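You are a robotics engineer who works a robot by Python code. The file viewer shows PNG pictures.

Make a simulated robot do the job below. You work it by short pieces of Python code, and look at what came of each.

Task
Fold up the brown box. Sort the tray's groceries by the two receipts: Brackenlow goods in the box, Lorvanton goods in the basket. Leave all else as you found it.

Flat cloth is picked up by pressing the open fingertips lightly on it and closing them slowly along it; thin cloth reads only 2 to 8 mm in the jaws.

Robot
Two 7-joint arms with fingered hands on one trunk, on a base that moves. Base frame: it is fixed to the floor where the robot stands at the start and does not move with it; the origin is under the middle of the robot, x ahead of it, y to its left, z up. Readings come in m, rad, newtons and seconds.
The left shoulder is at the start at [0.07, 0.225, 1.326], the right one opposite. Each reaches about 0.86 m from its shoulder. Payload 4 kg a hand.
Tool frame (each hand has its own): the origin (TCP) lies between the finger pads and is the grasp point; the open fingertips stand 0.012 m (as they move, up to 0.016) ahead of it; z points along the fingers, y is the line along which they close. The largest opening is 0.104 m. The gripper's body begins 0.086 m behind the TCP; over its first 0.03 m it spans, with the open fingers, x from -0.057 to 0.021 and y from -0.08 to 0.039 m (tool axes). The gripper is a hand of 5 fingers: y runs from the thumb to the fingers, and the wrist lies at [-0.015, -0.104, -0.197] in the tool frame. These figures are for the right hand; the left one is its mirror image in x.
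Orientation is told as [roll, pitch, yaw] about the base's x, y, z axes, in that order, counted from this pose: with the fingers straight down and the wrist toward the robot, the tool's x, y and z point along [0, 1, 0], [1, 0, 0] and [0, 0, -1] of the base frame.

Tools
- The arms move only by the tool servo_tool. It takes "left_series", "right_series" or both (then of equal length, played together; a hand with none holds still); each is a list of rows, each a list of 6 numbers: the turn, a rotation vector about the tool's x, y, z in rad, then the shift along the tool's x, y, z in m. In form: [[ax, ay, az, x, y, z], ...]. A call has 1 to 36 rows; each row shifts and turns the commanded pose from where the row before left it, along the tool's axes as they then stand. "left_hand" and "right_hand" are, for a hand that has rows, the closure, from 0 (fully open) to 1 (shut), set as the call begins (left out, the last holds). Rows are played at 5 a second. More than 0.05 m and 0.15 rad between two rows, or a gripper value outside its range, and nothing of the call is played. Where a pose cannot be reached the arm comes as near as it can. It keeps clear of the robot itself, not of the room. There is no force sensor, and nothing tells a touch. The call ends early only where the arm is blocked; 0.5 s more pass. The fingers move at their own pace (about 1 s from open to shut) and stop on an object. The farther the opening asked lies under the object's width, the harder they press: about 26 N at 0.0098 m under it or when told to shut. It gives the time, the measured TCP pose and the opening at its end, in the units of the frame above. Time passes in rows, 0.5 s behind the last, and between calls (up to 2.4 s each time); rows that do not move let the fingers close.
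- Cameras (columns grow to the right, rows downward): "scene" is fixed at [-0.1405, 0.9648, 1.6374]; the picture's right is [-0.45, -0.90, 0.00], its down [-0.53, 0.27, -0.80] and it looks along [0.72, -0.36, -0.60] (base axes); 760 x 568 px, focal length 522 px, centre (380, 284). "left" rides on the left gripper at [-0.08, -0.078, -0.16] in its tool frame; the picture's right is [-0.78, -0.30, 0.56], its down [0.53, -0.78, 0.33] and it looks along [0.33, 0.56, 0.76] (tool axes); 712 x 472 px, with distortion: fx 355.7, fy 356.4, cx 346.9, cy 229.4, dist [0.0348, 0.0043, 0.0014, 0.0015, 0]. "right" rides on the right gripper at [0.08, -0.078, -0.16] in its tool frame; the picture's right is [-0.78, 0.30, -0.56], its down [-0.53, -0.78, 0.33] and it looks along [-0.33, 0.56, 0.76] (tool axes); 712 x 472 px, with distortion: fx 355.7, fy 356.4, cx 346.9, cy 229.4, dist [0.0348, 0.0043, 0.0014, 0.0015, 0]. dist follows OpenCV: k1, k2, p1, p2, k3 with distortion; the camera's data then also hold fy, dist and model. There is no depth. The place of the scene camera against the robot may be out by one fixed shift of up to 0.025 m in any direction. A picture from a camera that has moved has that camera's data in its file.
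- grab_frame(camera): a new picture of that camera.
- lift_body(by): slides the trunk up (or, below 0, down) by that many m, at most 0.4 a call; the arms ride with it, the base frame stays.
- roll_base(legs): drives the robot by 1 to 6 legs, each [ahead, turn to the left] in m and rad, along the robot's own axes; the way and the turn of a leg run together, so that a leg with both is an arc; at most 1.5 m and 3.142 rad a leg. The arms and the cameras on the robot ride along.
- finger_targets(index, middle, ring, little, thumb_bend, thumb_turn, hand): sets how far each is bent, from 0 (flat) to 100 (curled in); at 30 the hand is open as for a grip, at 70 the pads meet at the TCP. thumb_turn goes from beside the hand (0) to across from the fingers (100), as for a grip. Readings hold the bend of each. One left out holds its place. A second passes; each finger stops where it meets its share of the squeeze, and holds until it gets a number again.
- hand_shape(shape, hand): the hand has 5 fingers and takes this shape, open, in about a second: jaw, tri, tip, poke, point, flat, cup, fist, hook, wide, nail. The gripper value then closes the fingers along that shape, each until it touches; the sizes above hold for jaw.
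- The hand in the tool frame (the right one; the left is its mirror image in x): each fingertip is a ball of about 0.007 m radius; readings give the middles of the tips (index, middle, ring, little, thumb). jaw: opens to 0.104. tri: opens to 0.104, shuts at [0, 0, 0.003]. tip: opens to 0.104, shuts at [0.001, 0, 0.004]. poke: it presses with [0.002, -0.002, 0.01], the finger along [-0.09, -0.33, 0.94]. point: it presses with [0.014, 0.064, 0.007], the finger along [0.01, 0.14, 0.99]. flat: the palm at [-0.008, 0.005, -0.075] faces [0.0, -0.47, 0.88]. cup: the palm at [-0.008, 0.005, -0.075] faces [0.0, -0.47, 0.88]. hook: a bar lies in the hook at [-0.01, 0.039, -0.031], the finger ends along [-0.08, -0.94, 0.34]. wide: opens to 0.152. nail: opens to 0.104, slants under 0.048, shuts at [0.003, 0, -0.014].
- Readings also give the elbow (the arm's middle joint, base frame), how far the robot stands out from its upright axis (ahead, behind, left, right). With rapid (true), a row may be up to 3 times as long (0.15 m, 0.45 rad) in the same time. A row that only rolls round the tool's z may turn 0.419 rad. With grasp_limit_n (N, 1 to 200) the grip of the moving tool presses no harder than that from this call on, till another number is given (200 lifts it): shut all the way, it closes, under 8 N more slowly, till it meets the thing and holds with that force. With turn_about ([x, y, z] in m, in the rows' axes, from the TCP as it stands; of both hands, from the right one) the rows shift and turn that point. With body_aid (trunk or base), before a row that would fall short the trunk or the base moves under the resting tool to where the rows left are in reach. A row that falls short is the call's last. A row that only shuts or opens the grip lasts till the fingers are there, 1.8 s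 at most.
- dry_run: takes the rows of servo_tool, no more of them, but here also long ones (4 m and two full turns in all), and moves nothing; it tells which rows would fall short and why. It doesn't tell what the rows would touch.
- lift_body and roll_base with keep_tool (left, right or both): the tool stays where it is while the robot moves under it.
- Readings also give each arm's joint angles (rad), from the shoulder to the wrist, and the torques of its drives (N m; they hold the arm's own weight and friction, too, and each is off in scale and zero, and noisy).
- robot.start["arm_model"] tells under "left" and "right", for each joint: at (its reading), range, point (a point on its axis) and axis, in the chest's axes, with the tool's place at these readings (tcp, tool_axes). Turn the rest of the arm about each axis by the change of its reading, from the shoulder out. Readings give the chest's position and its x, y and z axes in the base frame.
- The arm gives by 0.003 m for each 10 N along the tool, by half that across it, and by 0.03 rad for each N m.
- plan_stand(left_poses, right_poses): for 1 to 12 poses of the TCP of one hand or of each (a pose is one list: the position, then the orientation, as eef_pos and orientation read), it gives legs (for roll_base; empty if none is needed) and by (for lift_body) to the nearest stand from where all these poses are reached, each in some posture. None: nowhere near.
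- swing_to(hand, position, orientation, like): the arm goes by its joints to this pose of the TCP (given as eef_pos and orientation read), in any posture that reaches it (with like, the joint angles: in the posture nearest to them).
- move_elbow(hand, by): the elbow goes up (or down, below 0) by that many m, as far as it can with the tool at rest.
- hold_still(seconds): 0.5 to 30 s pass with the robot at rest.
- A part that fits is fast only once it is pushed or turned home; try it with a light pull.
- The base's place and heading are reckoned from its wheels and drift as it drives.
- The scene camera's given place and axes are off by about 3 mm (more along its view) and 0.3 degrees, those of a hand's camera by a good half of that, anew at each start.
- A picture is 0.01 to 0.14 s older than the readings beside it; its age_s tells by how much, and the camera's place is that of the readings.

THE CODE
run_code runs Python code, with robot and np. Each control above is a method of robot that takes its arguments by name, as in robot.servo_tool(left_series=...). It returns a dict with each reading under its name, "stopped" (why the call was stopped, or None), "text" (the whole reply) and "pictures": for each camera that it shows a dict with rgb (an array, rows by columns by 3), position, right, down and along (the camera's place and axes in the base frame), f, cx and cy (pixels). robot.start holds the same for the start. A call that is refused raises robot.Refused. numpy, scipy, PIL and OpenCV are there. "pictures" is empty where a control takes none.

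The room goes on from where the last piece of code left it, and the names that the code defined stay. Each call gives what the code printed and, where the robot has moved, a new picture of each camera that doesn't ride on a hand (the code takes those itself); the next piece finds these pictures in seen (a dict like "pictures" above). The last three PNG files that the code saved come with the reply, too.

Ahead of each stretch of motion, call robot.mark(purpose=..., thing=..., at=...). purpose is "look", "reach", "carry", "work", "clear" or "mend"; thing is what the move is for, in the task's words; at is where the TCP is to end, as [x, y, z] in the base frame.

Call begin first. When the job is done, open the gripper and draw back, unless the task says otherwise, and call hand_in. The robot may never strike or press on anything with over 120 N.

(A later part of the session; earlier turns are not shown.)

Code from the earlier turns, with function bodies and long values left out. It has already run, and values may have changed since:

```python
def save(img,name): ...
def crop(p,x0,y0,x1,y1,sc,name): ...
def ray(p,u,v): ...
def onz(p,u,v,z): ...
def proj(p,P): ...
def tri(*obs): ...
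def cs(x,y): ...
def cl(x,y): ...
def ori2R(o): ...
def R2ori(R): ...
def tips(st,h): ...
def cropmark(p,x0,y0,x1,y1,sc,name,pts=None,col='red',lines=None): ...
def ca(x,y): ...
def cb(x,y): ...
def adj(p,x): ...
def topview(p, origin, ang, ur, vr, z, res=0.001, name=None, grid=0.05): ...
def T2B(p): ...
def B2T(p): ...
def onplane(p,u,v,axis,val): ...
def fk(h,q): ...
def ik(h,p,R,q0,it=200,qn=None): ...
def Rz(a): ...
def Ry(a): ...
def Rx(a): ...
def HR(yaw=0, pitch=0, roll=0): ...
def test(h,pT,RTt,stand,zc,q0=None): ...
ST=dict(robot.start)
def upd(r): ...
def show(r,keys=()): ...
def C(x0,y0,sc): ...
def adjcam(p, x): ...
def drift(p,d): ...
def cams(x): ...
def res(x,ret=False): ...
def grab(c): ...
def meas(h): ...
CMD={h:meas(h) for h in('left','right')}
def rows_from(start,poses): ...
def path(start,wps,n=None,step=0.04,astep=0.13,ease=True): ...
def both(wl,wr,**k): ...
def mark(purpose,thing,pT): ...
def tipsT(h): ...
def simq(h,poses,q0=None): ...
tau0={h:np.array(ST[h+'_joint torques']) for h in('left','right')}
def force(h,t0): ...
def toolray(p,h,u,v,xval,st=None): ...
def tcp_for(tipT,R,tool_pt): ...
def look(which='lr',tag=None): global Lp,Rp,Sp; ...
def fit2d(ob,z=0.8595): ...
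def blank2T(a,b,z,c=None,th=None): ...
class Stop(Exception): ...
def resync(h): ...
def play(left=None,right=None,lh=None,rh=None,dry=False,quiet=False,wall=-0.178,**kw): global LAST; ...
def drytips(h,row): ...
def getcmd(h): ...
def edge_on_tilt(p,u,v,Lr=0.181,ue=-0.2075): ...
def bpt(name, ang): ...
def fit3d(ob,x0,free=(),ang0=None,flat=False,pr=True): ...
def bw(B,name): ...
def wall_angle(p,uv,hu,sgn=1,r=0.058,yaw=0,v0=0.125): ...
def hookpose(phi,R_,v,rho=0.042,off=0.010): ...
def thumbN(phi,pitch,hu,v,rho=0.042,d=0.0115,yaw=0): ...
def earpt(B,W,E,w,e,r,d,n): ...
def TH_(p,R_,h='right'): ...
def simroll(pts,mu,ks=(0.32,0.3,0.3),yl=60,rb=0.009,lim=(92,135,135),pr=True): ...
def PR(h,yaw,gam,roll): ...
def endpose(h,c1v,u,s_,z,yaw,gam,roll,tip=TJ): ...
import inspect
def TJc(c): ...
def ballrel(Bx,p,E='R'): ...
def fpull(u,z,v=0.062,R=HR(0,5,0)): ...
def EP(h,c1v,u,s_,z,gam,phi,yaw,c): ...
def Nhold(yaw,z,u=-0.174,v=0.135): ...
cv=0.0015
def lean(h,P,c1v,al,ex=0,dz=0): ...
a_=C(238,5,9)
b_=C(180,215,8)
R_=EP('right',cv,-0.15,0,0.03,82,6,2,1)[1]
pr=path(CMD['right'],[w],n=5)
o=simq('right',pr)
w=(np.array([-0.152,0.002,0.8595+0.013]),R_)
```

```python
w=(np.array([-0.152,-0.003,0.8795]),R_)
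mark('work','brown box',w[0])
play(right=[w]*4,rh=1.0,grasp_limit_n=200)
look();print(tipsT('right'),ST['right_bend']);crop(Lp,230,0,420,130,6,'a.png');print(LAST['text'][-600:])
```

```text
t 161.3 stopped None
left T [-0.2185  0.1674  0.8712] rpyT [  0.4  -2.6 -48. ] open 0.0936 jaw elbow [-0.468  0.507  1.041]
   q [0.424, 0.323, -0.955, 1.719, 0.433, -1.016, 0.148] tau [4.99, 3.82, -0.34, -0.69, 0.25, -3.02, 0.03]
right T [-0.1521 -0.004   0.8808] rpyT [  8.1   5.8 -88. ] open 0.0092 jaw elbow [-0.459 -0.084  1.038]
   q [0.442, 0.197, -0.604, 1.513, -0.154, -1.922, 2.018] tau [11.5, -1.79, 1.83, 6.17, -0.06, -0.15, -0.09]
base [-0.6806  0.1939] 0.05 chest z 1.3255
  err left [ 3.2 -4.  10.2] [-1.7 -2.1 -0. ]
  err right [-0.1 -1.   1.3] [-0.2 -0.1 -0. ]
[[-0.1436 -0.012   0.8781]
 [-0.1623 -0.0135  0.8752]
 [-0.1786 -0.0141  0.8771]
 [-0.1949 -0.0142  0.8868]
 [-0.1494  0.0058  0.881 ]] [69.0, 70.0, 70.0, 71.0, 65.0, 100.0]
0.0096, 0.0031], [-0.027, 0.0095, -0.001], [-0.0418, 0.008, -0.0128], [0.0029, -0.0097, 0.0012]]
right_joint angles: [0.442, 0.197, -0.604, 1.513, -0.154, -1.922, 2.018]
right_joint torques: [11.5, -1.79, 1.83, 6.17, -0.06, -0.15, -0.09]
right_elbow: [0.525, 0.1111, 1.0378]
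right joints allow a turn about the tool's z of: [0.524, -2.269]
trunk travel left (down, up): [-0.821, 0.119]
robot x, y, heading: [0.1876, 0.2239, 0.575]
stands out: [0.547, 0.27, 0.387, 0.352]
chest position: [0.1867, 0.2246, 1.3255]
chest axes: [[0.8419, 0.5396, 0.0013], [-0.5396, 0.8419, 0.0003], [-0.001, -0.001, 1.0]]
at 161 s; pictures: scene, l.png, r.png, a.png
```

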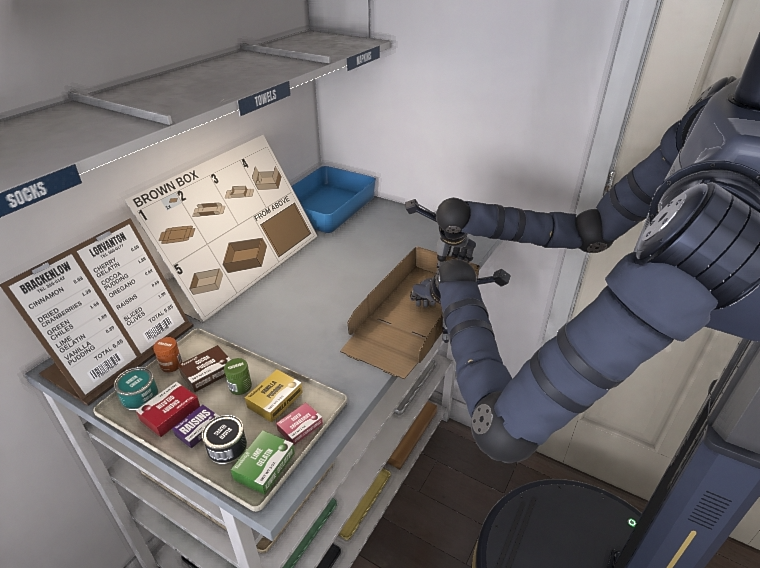

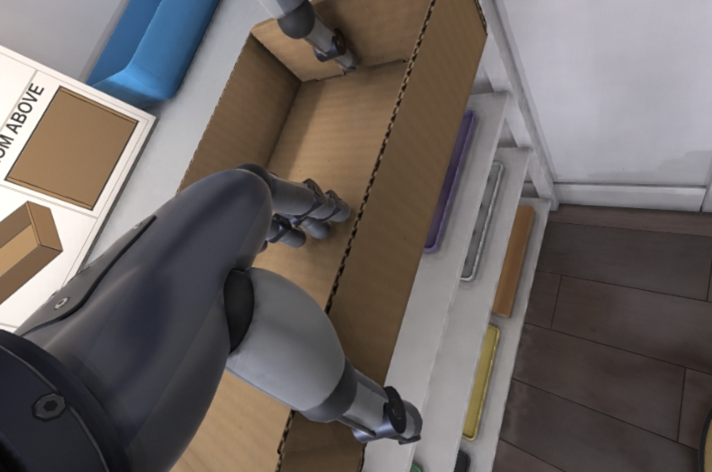

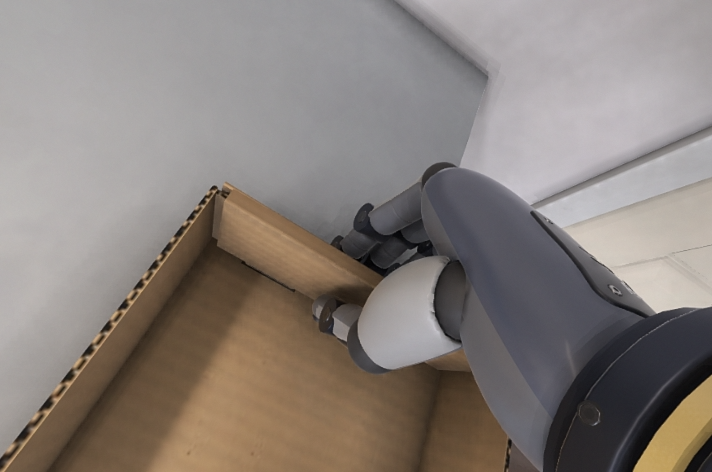

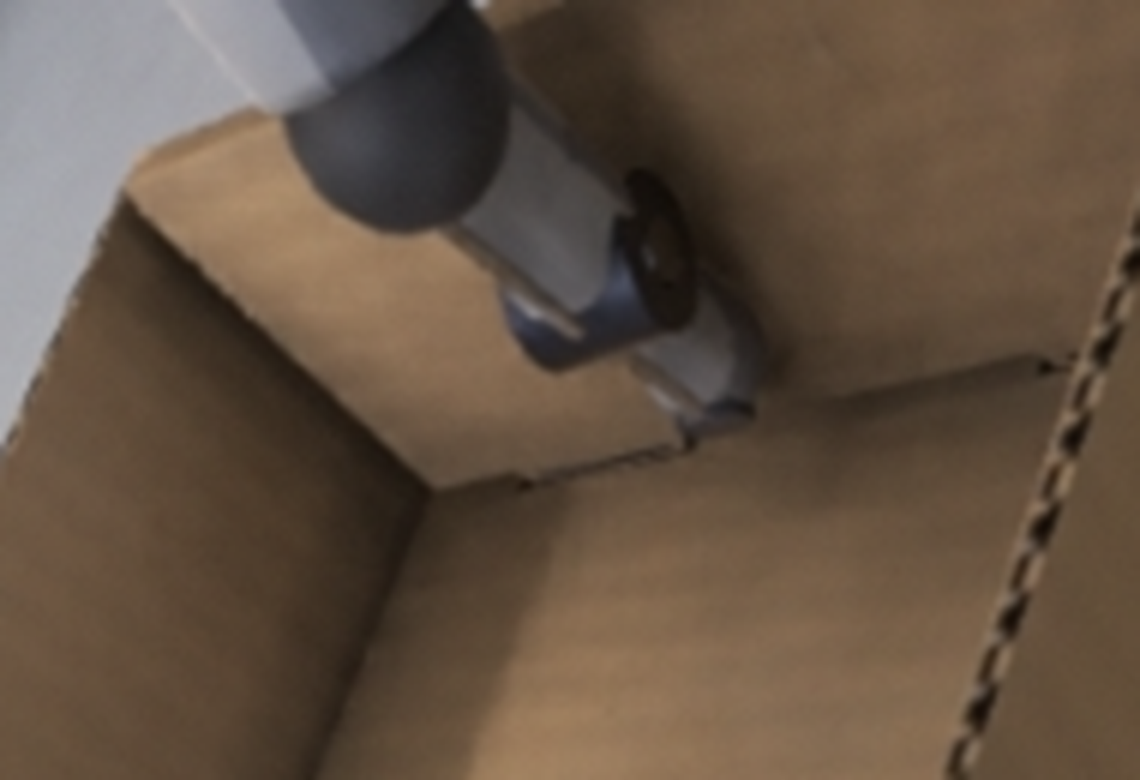

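```python
print(LAST['text'][:500]);print([k for k in LAST if k not in ST])
crop(Lp,238,5,418,105,7,'a.png');crop(Rp,190,170,340,320,7,'b.png')
print(tipsT('right'))
```

```text
t: 161.3
left_eef_pos: [0.59, 0.4527, 0.8712]
left_orientation: [0.007, -0.046, -0.264]
left_opening: 0.0936
left_shape: jaw
left_bend: [30.0, 31.0, 30.0, 30.0, 36.0, 97.0]
left_fingertips: [[-0.0063, 0.0589, 0.003], [0.0109, 0.0572, 0.004], [0.0282, 0.0582, -0.0001], [0.0434, 0.0567, -0.0199], [0.0001, -0.0586, 0.0001]]
left_joint angles: [0.424, 0.323, -0.955, 1.719, 0.433, -1.016, 0.148]
left_joint torques: [4.99, 3.82, -0.34, -0.69, 0.25, -3.02, 0.03]
left_elbow: [0.196, 0.6028, 1.0406]
righ
[]
[[-0.1436 -0.012   0.8781]
 [-0.1623 -0.0135  0.8752]
 [-0.1786 -0.0141  0.8771]
 [-0.1949 -0.0142  0.8868]
 [-0.1494  0.0058  0.881 ]]
at 161 s; pictures: a.png, b.png
```

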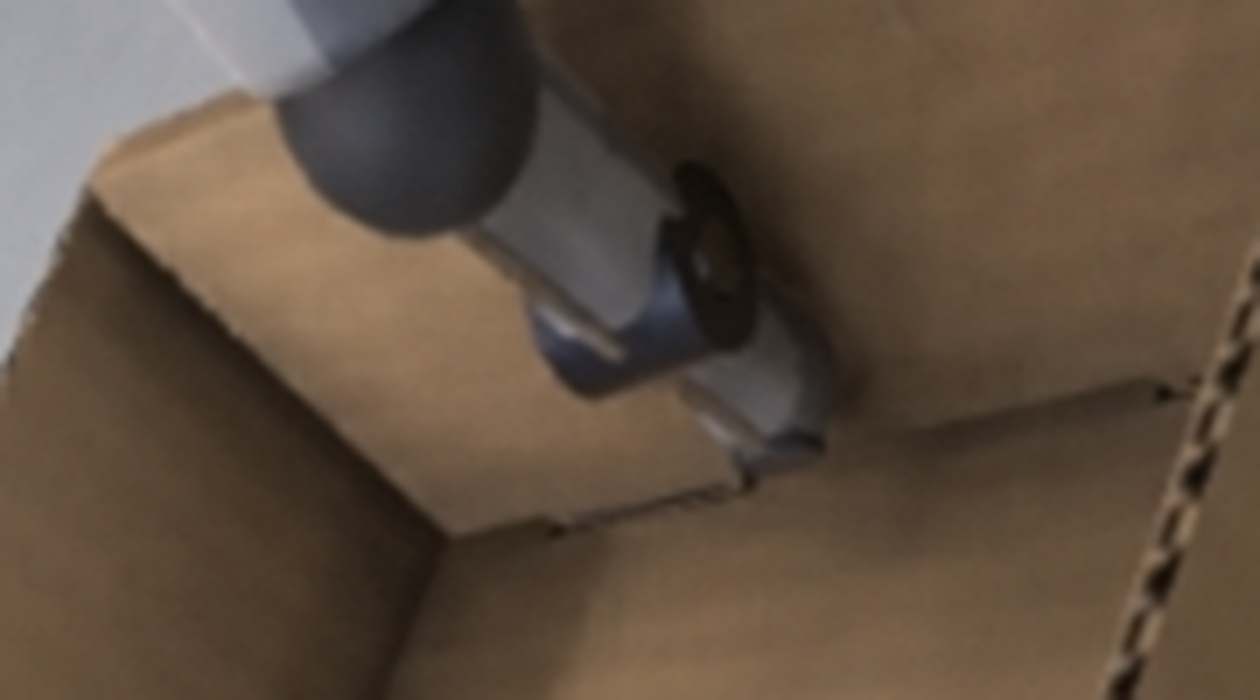

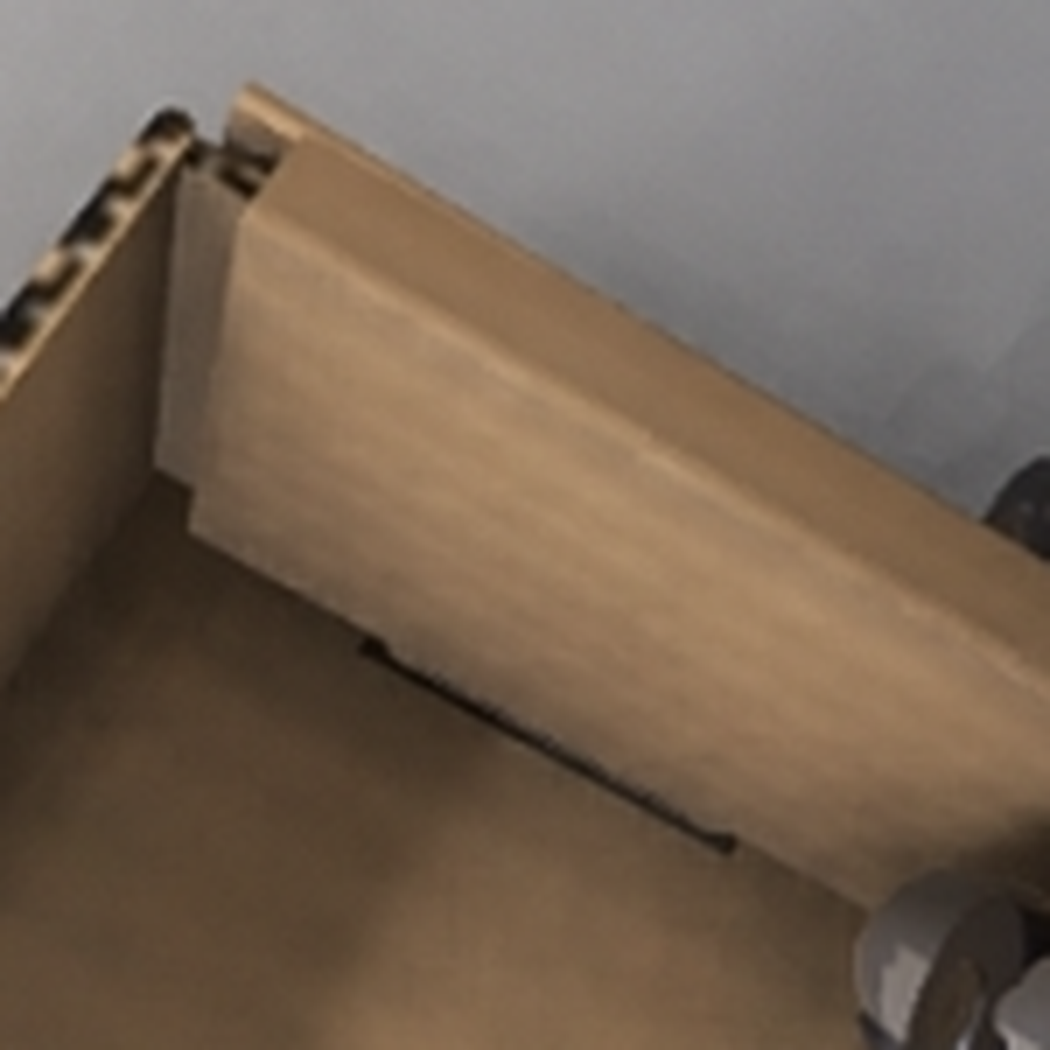

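```python
R2_=EP('right',cv,-0.15,0,0.03,82,-3,2,1)[1]
w=(np.array([-0.152,-0.003,0.868]),R2_)
mark('work','brown box',w[0])
play(right=path(CMD['right'],[w],n=3))
look();print(tipsT('right'),ST['right_bend']);crop(Lp,238,5,418,105,7,'a.png');crop(Rp,190,150,340,300,7,'b.png');print(force('right',tau0['right']))
```

```text
t 162.5 stopped None
left T [-0.2203  0.1683  0.8714] rpyT [  0.4  -2.5 -48. ] open 0.0953 jaw elbow [-0.468  0.507  1.041]
   q [0.424, 0.325, -0.956, 1.716, 0.435, -1.016, 0.147] tau [5.27, 3.53, 0.26, 0.47, 0.11, -2.49, 0.07]
right T [-0.1523 -0.0031  0.8797] rpyT [  8.7  -2.9 -88. ] open 0.007 jaw elbow [-0.451 -0.072  1.045]
   q [0.471, 0.168, -0.695, 1.435, -0.271, -1.95, 2.047] tau [4.24, -2.16, 0.49, 1.44, 1.88, 0.52, -0.28]
base [-0.6806  0.1939] -0.07 chest z 1.326
  err left [ 1.3 -3.2 10.4] [-1.6 -1.9 -0. ]
  err right [-0.3 -0.1 11.7] [ 0.1 -0.7  0.1]
[[-0.1455 -0.0114  0.8775]
 [-0.1625 -0.0133  0.8755]
 [-0.1788 -0.0137  0.8771]
 [-0.196  -0.0134  0.8858]
 [-0.1507  0.0057  0.8783]] [69.0, 70.0, 70.0, 70.0, 66.0, 100.0]
[  3.8   6.1 -13.6]
at 163 s; pictures: scene, r.png, a.png, b.png
```

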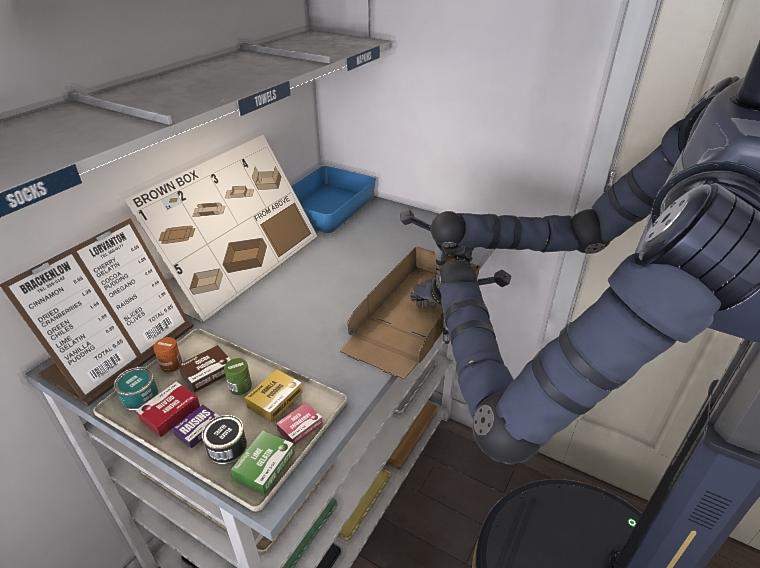

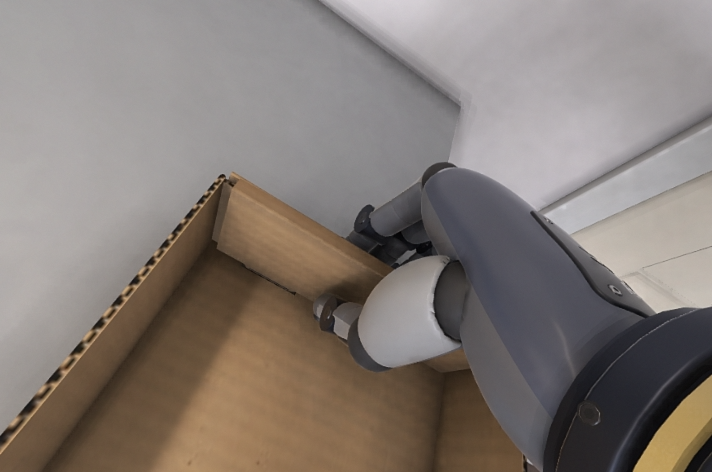

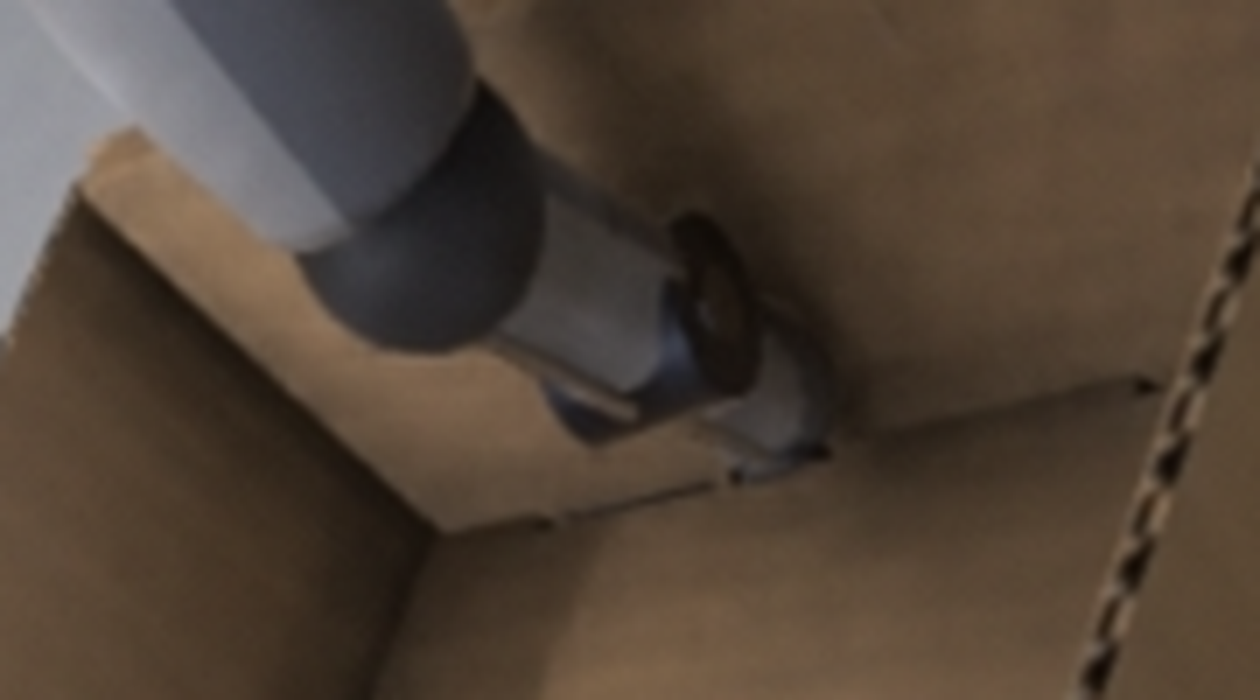

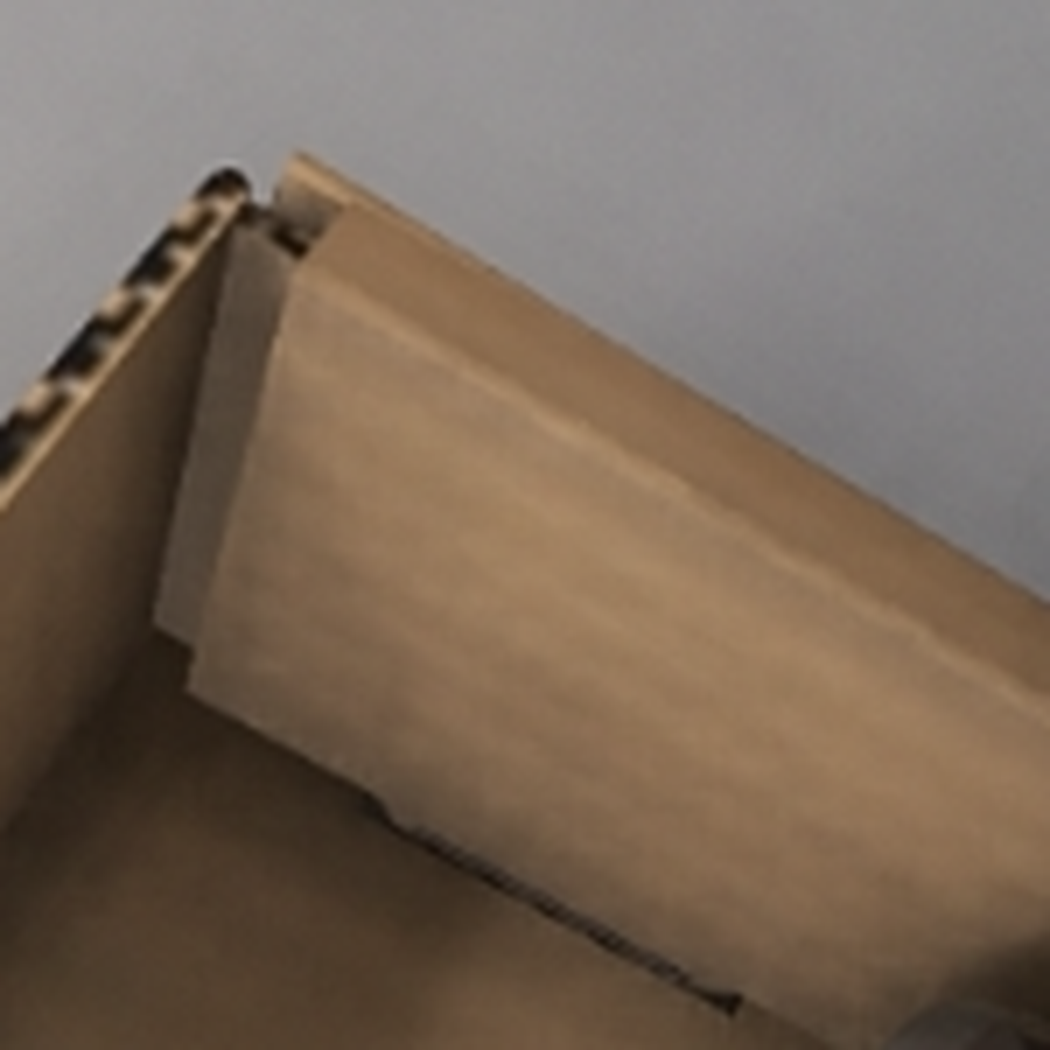

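```python
a_=C(238,5,7);b_=C(190,150,7)
for n,l,r_ in[('o',(90,152),(293,165)),('R3',(80,186),(294,282)),('e',(445,533),(187,690)),('slot near',(735,481),(737,1012))]:
    X,e=tri((Lp,*a_(*l)),(Rp,*b_(*r_)));print(n,B2T(X).round(4),np.round(e,4))
crop(Rp,400,330,520,420,9,'c.png');crop(Sp,390,230,480,320,10,'d.png')
```

```text
o [-0.0771 -0.0055  0.9206] [0.0006 0.0006]
R3 [-0.0814  0.002   0.9217] [0.0003 0.0003]
e [-0.084   0.0011  0.8645] [0.0009 0.0009]
slot near [-0.1329  0.0022  0.8632] [0.0009 0.0009]
at 163 s; pictures: c.png, d.png
```

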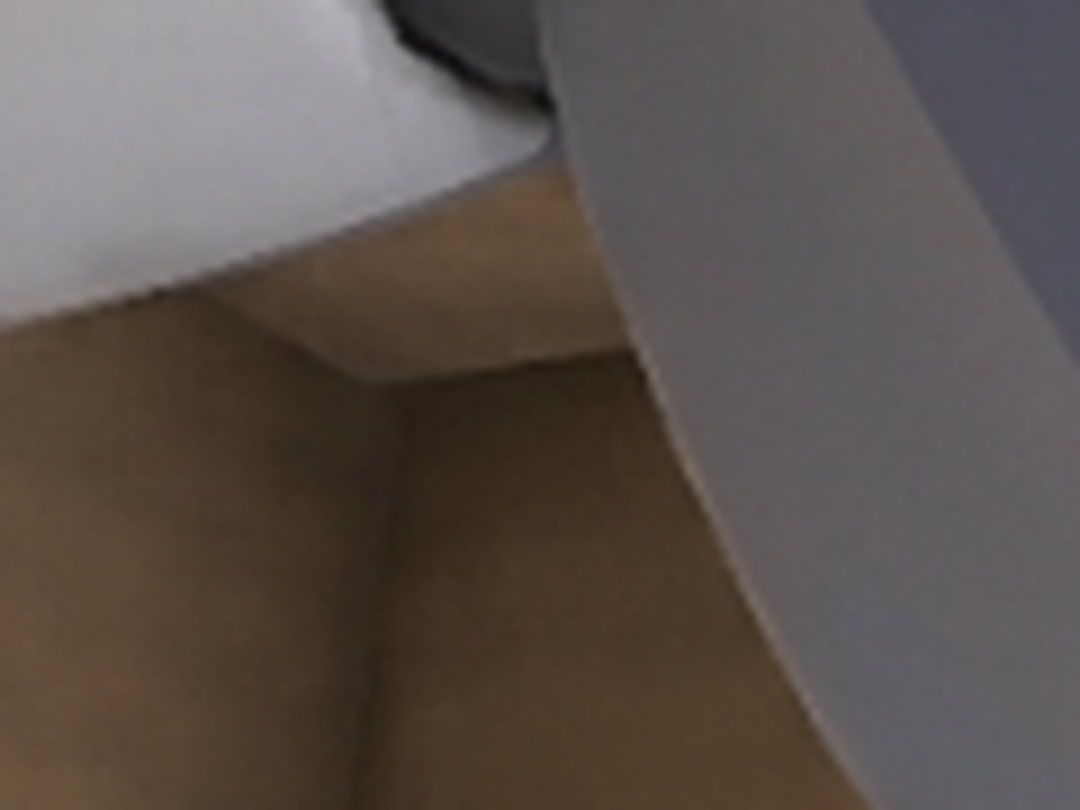

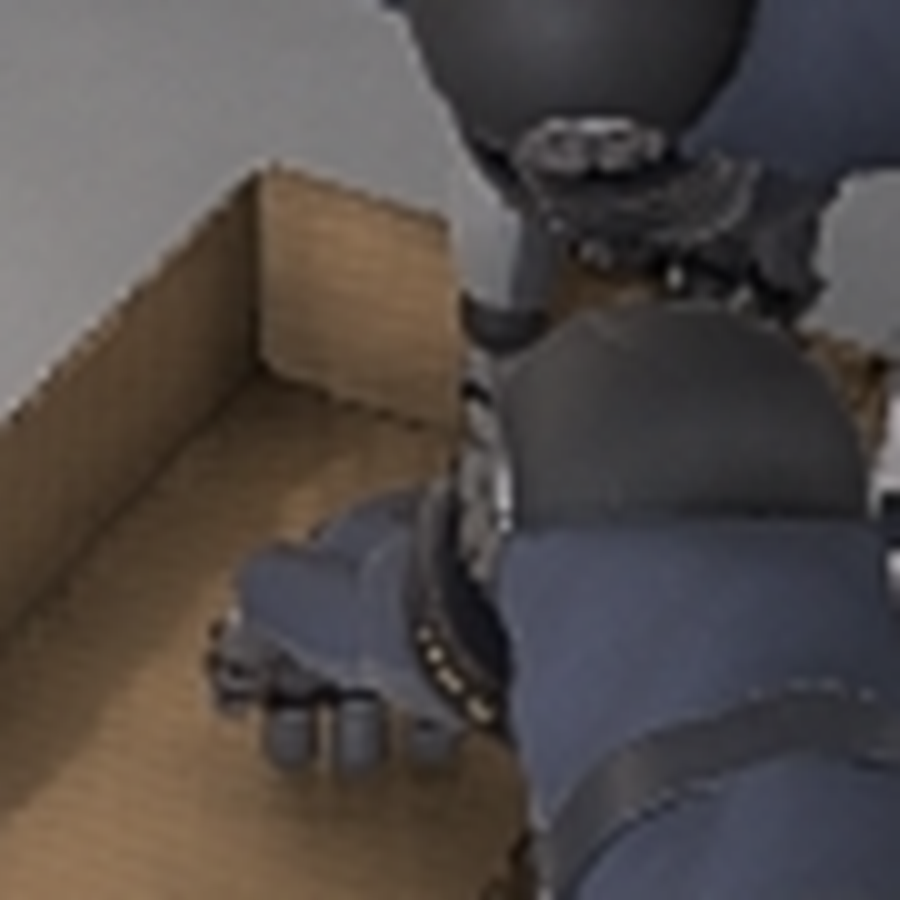

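```python
R3_=EP('right',cv,-0.15,0,0.03,82,-7,2,1)[1]
w=(np.array([-0.152,-0.003,0.861]),R3_)
mark('work','brown box',w[0])
o=simq('right',[w]);print(o)
play(right=path(CMD['right'],[w],n=2))
look();print(tipsT('right'),ST['right_bend']);crop(Lp,238,5,418,105,7,'a.png');crop(Rp,190,150,340,300,7,'b.png');print(force('right',tau0['right']))
```

```text
[(array([ 0.4837,  0.1364, -0.7396,  1.3315, -0.3167, -1.93  ,  2.0782]), np.float64(1.1501826741493496e-05), array([-0.4488, -0.0616,  1.0429]), array([-0.1987,  0.1226,  1.0401]))]
t 163.3 stopped None
left T [-0.2219  0.1693  0.8721] rpyT [  0.5  -2.5 -47.9] open 0.0953 jaw elbow [-0.468  0.507  1.041]
   q [0.424, 0.323, -0.955, 1.714, 0.433, -1.018, 0.148] tau [5.57, 2.45, -0.35, 1.05, 0.35, -2.52, 0.03]
right T [-0.1513 -0.0007  0.8784] rpyT [  8.9  -7.4 -87.7] open 0.0064 jaw elbow [-0.444 -0.069  1.046]
   q [0.496, 0.155, -0.756, 1.386, -0.309, -1.969, 2.072] tau [-0.38, -0.84, -0.42, -1.9, 3.58, 1.07, -0.31]
base [-0.6806  0.1939] 0.05 chest z 1.3261
  err left [-0.3 -2.2 11.1] [-1.5 -2.   0.1]
  err right [ 0.7  2.3 17.4] [-0.4 -0.9  0.4]
[[-0.1431 -0.0107  0.8767]
 [-0.1625 -0.0113  0.8738]
 [-0.1777 -0.0116  0.8764]
 [-0.1949 -0.0107  0.8849]
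 [-0.1488  0.0083  0.8764]] [68.0, 69.0, 69.0, 70.0, 66.0, 100.0]
[  5.1   5.1 -27.1]
at 163 s; pictures: scene, r.png, a.png, b.png
```

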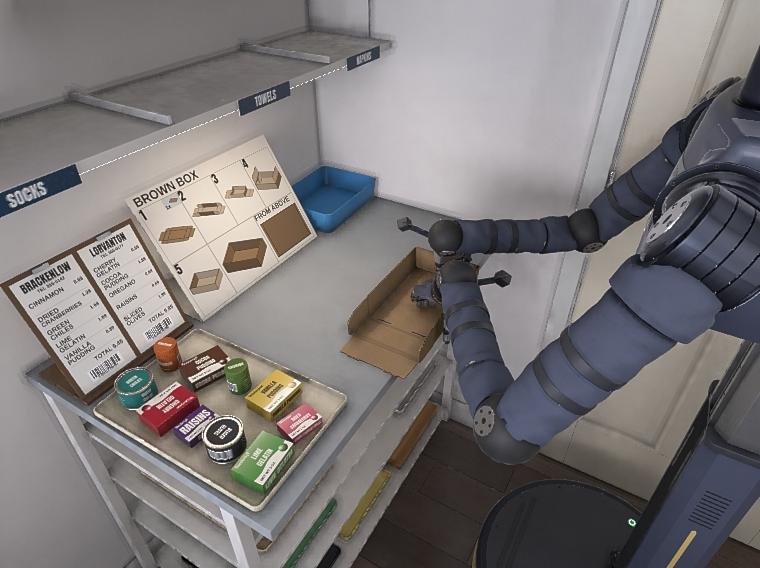

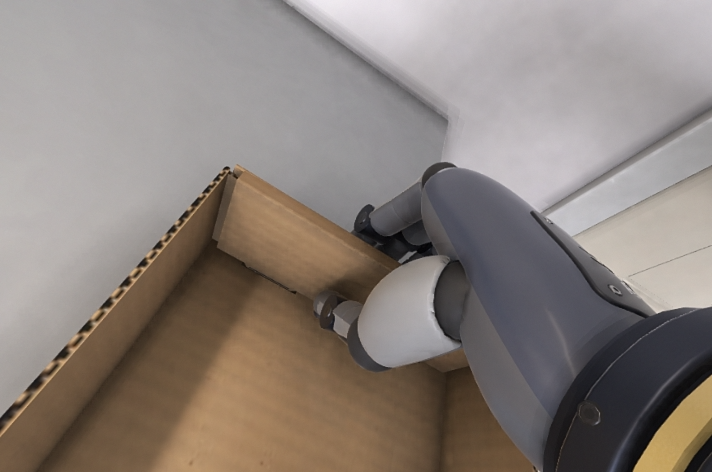

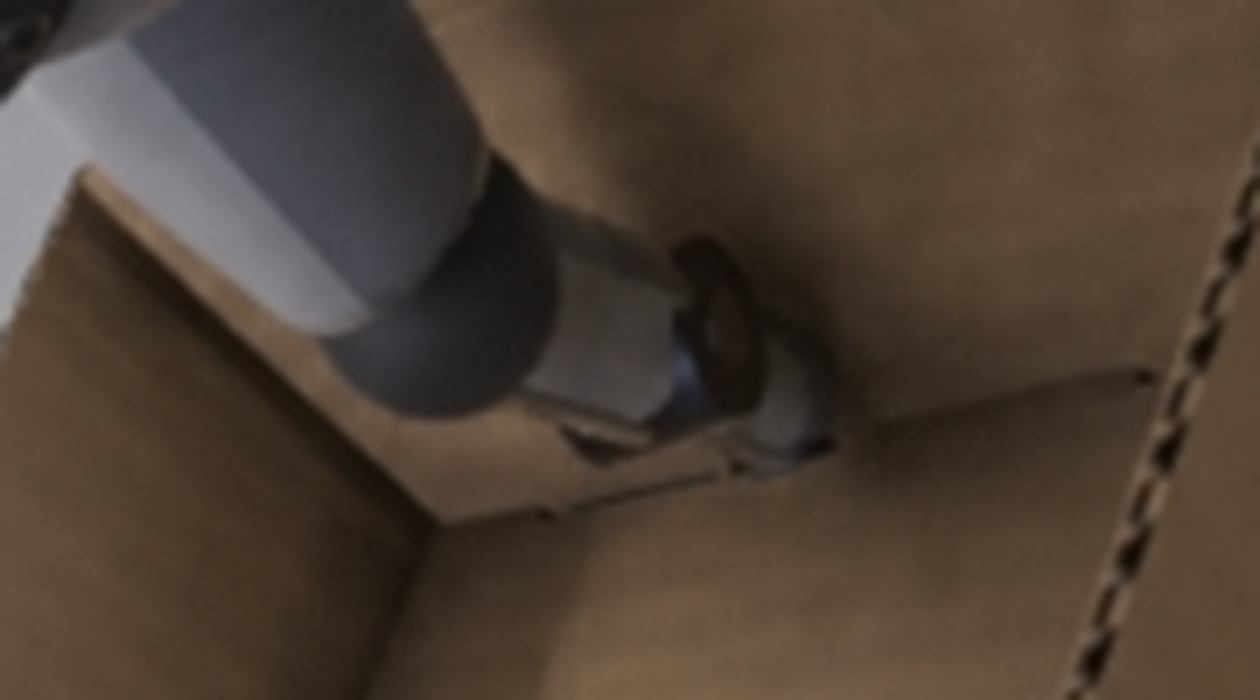

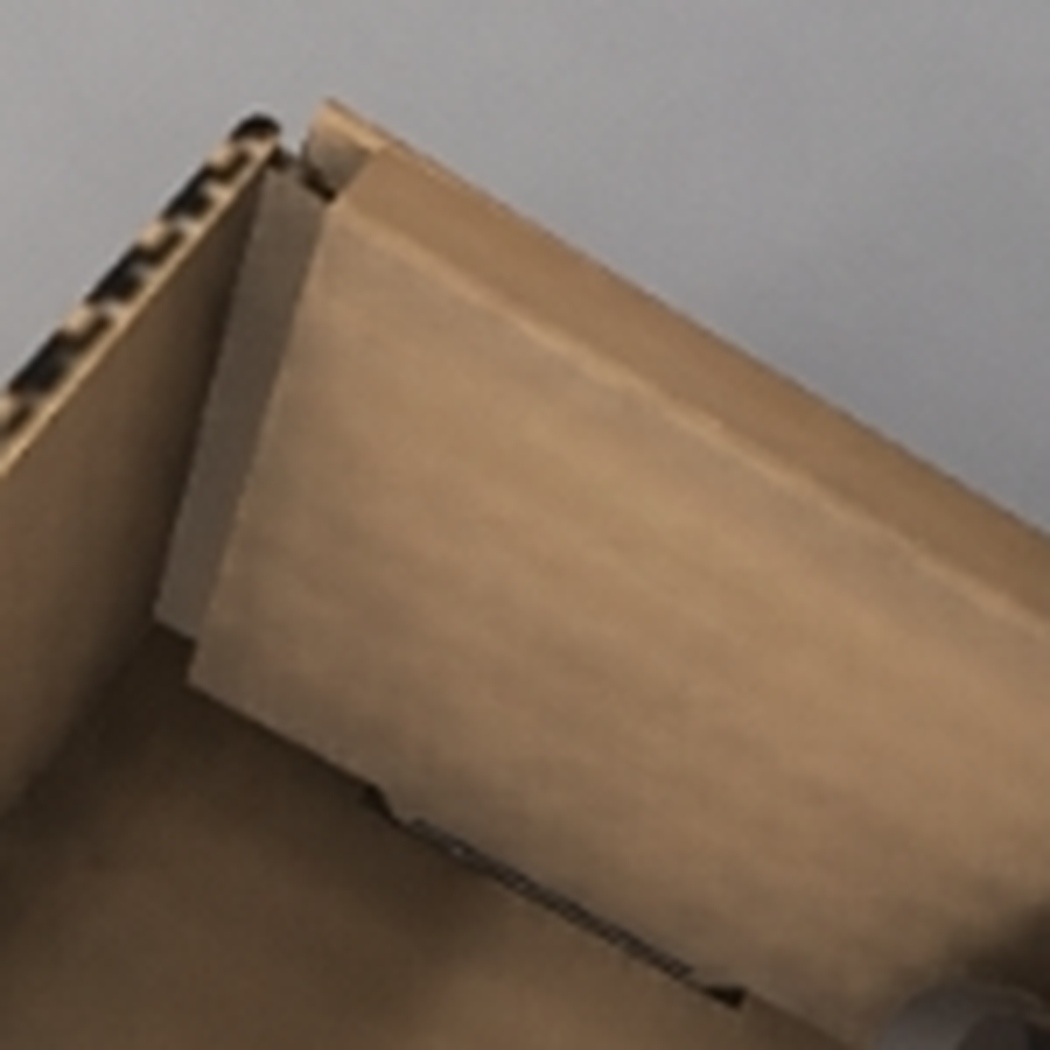

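```python
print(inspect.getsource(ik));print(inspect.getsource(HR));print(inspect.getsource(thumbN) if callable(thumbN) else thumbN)
up=(np.array([-0.152,0.0,0.945]),R_)
for yaw,pitch,roll,tv,tu in[(0,0,0,0.08,-0.12),(30,0,0,0.08,-0.14),(48,0,0,0.07,-0.21),(60,0,0,0.08,-0.15),(90,0,0,0.08,-0.155),(90,0,0,0.08,-0.13),(110,0,0,0.08,-0.15)]:
    R=HR(yaw,pitch,roll)
    ps=path(CMD['right'],[up,(np.array([tu,tv,0.95]),R),(np.array([tu,tv,0.862]),R)]);o=simq('right',ps)
    print(yaw,len(ps),'elbow min',min(x[2][1] for x in o).round(3),'end',o[-1][2].round(3),o[-1][0].round(2),max(x[1] for x in o).round(4))
```

```text
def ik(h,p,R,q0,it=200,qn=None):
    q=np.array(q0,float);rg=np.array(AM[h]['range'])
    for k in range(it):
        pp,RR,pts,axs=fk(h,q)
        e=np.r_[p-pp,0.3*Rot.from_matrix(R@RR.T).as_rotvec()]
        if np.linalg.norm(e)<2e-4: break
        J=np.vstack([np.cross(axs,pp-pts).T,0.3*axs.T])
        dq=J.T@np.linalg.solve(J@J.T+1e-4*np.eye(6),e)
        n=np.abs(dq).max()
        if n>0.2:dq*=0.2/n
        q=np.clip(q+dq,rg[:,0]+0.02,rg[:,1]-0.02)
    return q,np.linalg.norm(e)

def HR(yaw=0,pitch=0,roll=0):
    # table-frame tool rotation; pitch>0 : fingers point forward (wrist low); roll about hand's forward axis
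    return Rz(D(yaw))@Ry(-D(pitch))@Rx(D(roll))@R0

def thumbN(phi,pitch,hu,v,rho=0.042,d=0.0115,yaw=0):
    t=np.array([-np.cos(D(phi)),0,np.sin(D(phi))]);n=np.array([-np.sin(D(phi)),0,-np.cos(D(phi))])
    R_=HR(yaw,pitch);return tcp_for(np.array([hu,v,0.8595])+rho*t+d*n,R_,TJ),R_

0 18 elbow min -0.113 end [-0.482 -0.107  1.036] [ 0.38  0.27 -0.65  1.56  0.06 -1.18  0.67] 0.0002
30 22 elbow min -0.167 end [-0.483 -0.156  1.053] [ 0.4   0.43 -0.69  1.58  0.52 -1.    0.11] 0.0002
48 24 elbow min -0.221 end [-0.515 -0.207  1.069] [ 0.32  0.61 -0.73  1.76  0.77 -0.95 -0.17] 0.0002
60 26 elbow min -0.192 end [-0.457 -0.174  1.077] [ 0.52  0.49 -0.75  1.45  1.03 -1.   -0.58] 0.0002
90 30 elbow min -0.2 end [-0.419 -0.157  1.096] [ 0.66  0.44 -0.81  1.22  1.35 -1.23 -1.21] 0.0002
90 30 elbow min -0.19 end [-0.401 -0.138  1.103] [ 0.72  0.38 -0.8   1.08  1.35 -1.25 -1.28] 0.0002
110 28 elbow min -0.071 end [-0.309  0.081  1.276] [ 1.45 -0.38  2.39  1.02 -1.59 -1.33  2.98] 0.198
at 163 s; pictures: none, as the robot has not moved
```

```python
R0_=EP('right',cv,-0.15,0,0.03,82,0,2,1)[1]
w=(np.array([-0.152,-0.001,0.879]),R0_)
mark('clear','brown box',w[0]+[0,0,0.01])
play(right=path(CMD['right'],[w],n=2),quiet=True)
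play(right=[w,w,(w[0]+[0,0,0.012],w[1])],rh=0.6)
look();print(tipsT('right'),ST['right_bend']);crop(Lp,238,5,418,105,7,'a.png');crop(Rp,190,150,340,300,7,'b.png')
```

```text
err left [ 2.5 -4.8 11.1] [-1.6 -1.9  0.2]
t 166.2 stopped None
left T [-0.2187  0.1688  0.8717] rpyT [  0.3  -2.6 -47.9] open 0.0952 jaw elbow [-0.466  0.509  1.04 ]
   q [0.422, 0.326, -0.955, 1.723, 0.435, -1.018, 0.147] tau [5.27, 3.74, 0.02, -0.52, 0.0, -2.15, 0.05]
right T [-0.1544  0.0005  0.8932] rpyT [  8.   -0.1 -88. ] open 0.0426 jaw elbow [-0.446 -0.078  1.042]
   q [0.475, 0.182, -0.67, 1.497, -0.223, -1.988, 2.026] tau [13.23, -0.29, 2.77, 5.55, -0.78, -0.2, -0.03]
base [-0.6806  0.1939] 0.05 chest z 1.3258
  err left [ 3.  -2.7 10.7] [-1.7 -1.9  0.2]
  err right [-2.4  1.5  2.2] [-0.1 -0.   0. ]
[[-0.1466 -0.0269  0.8901]
 [-0.1632 -0.0277  0.8883]
 [-0.1805 -0.0283  0.8892]
 [-0.1971 -0.0309  0.8991]
 [-0.1545  0.0285  0.8897]] [54.0, 54.0, 54.0, 54.0, 53.0, 100.0]
at 166 s; pictures: scene, r.png, a.png, b.png
```

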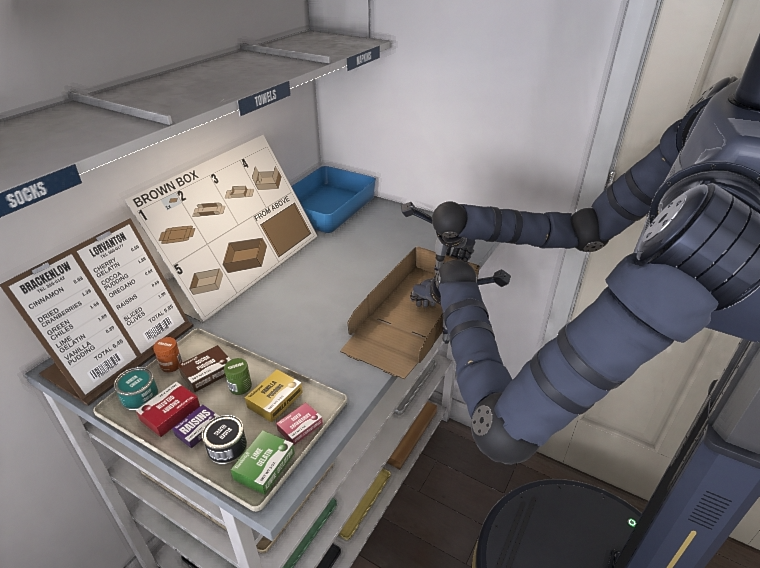

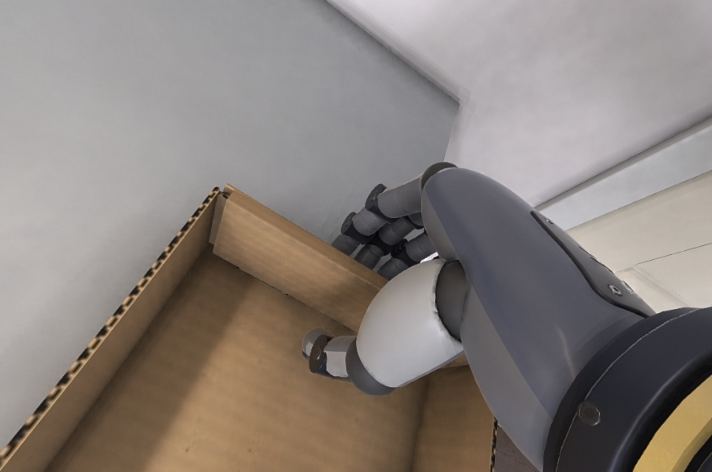

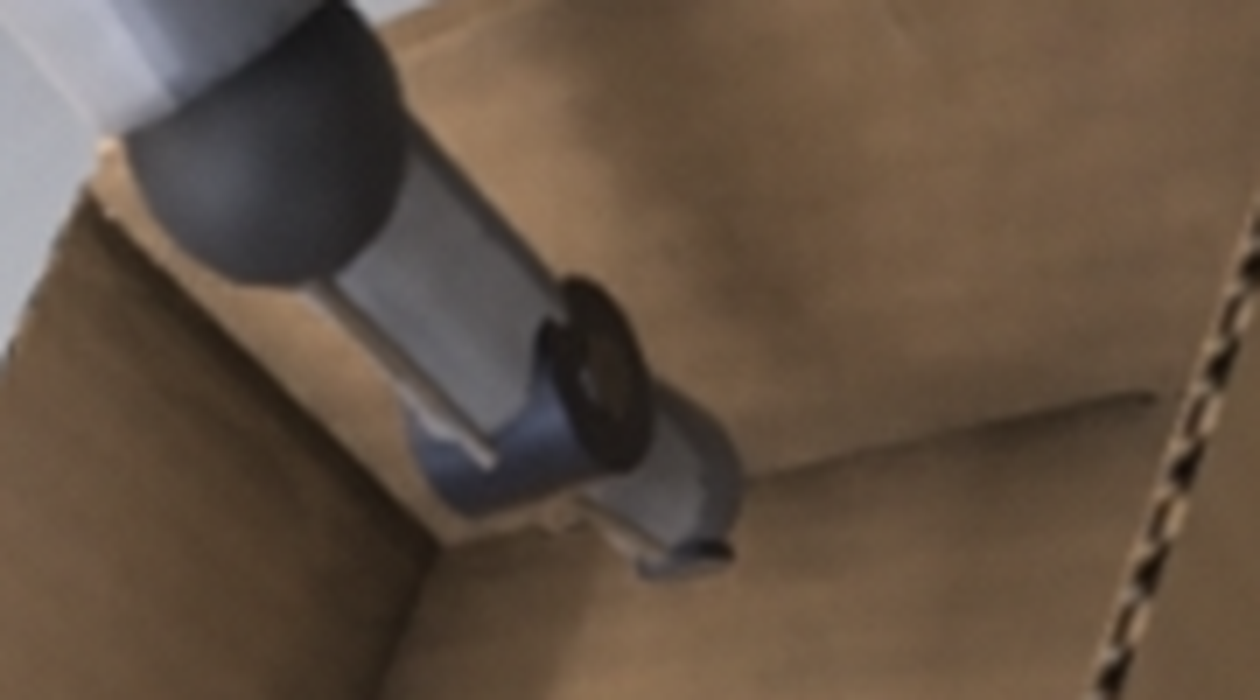

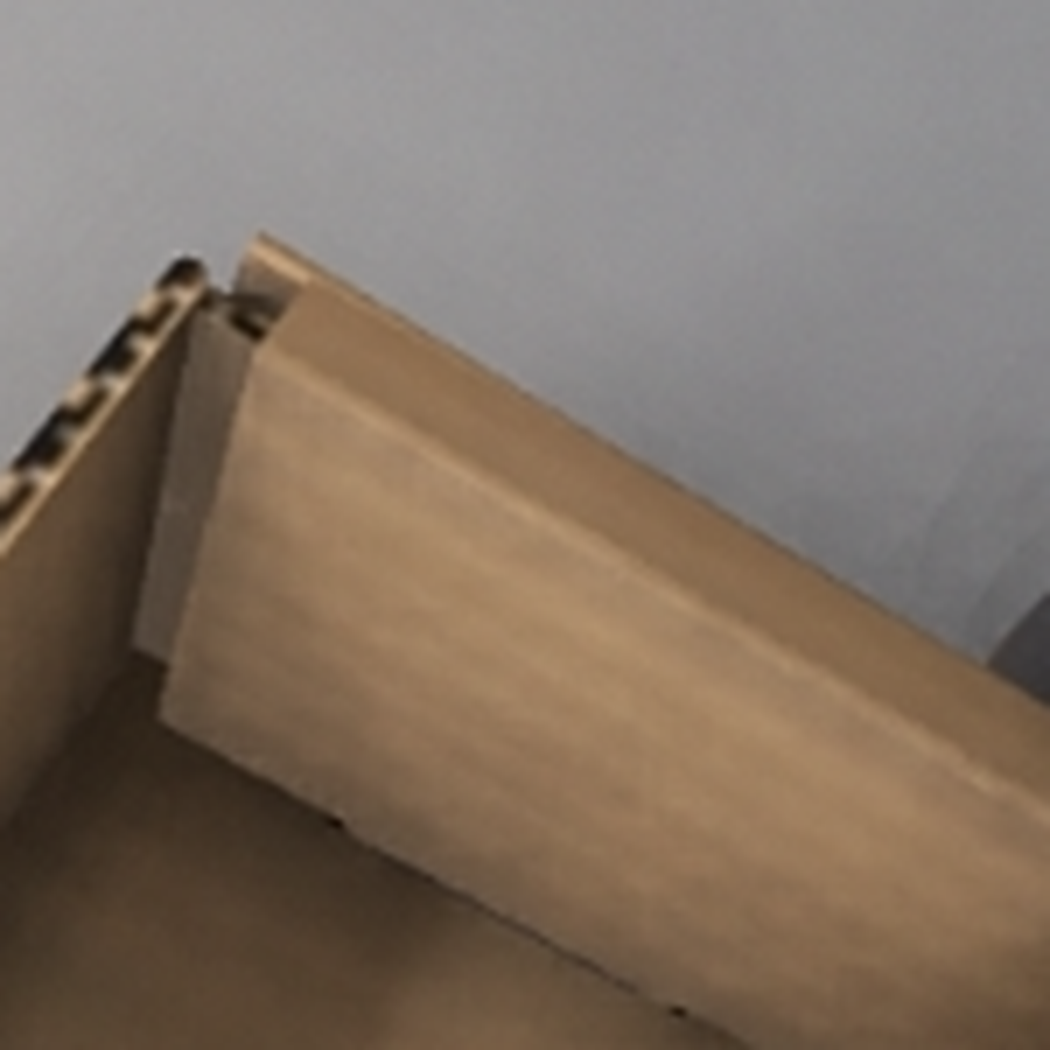

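```python
crop(Sp,330,225,500,390,6,'c.png');crop(Lp,0,0,712,472,1.5,'a.png')
```

```text
at 166 s; pictures: c.png, a.png
```

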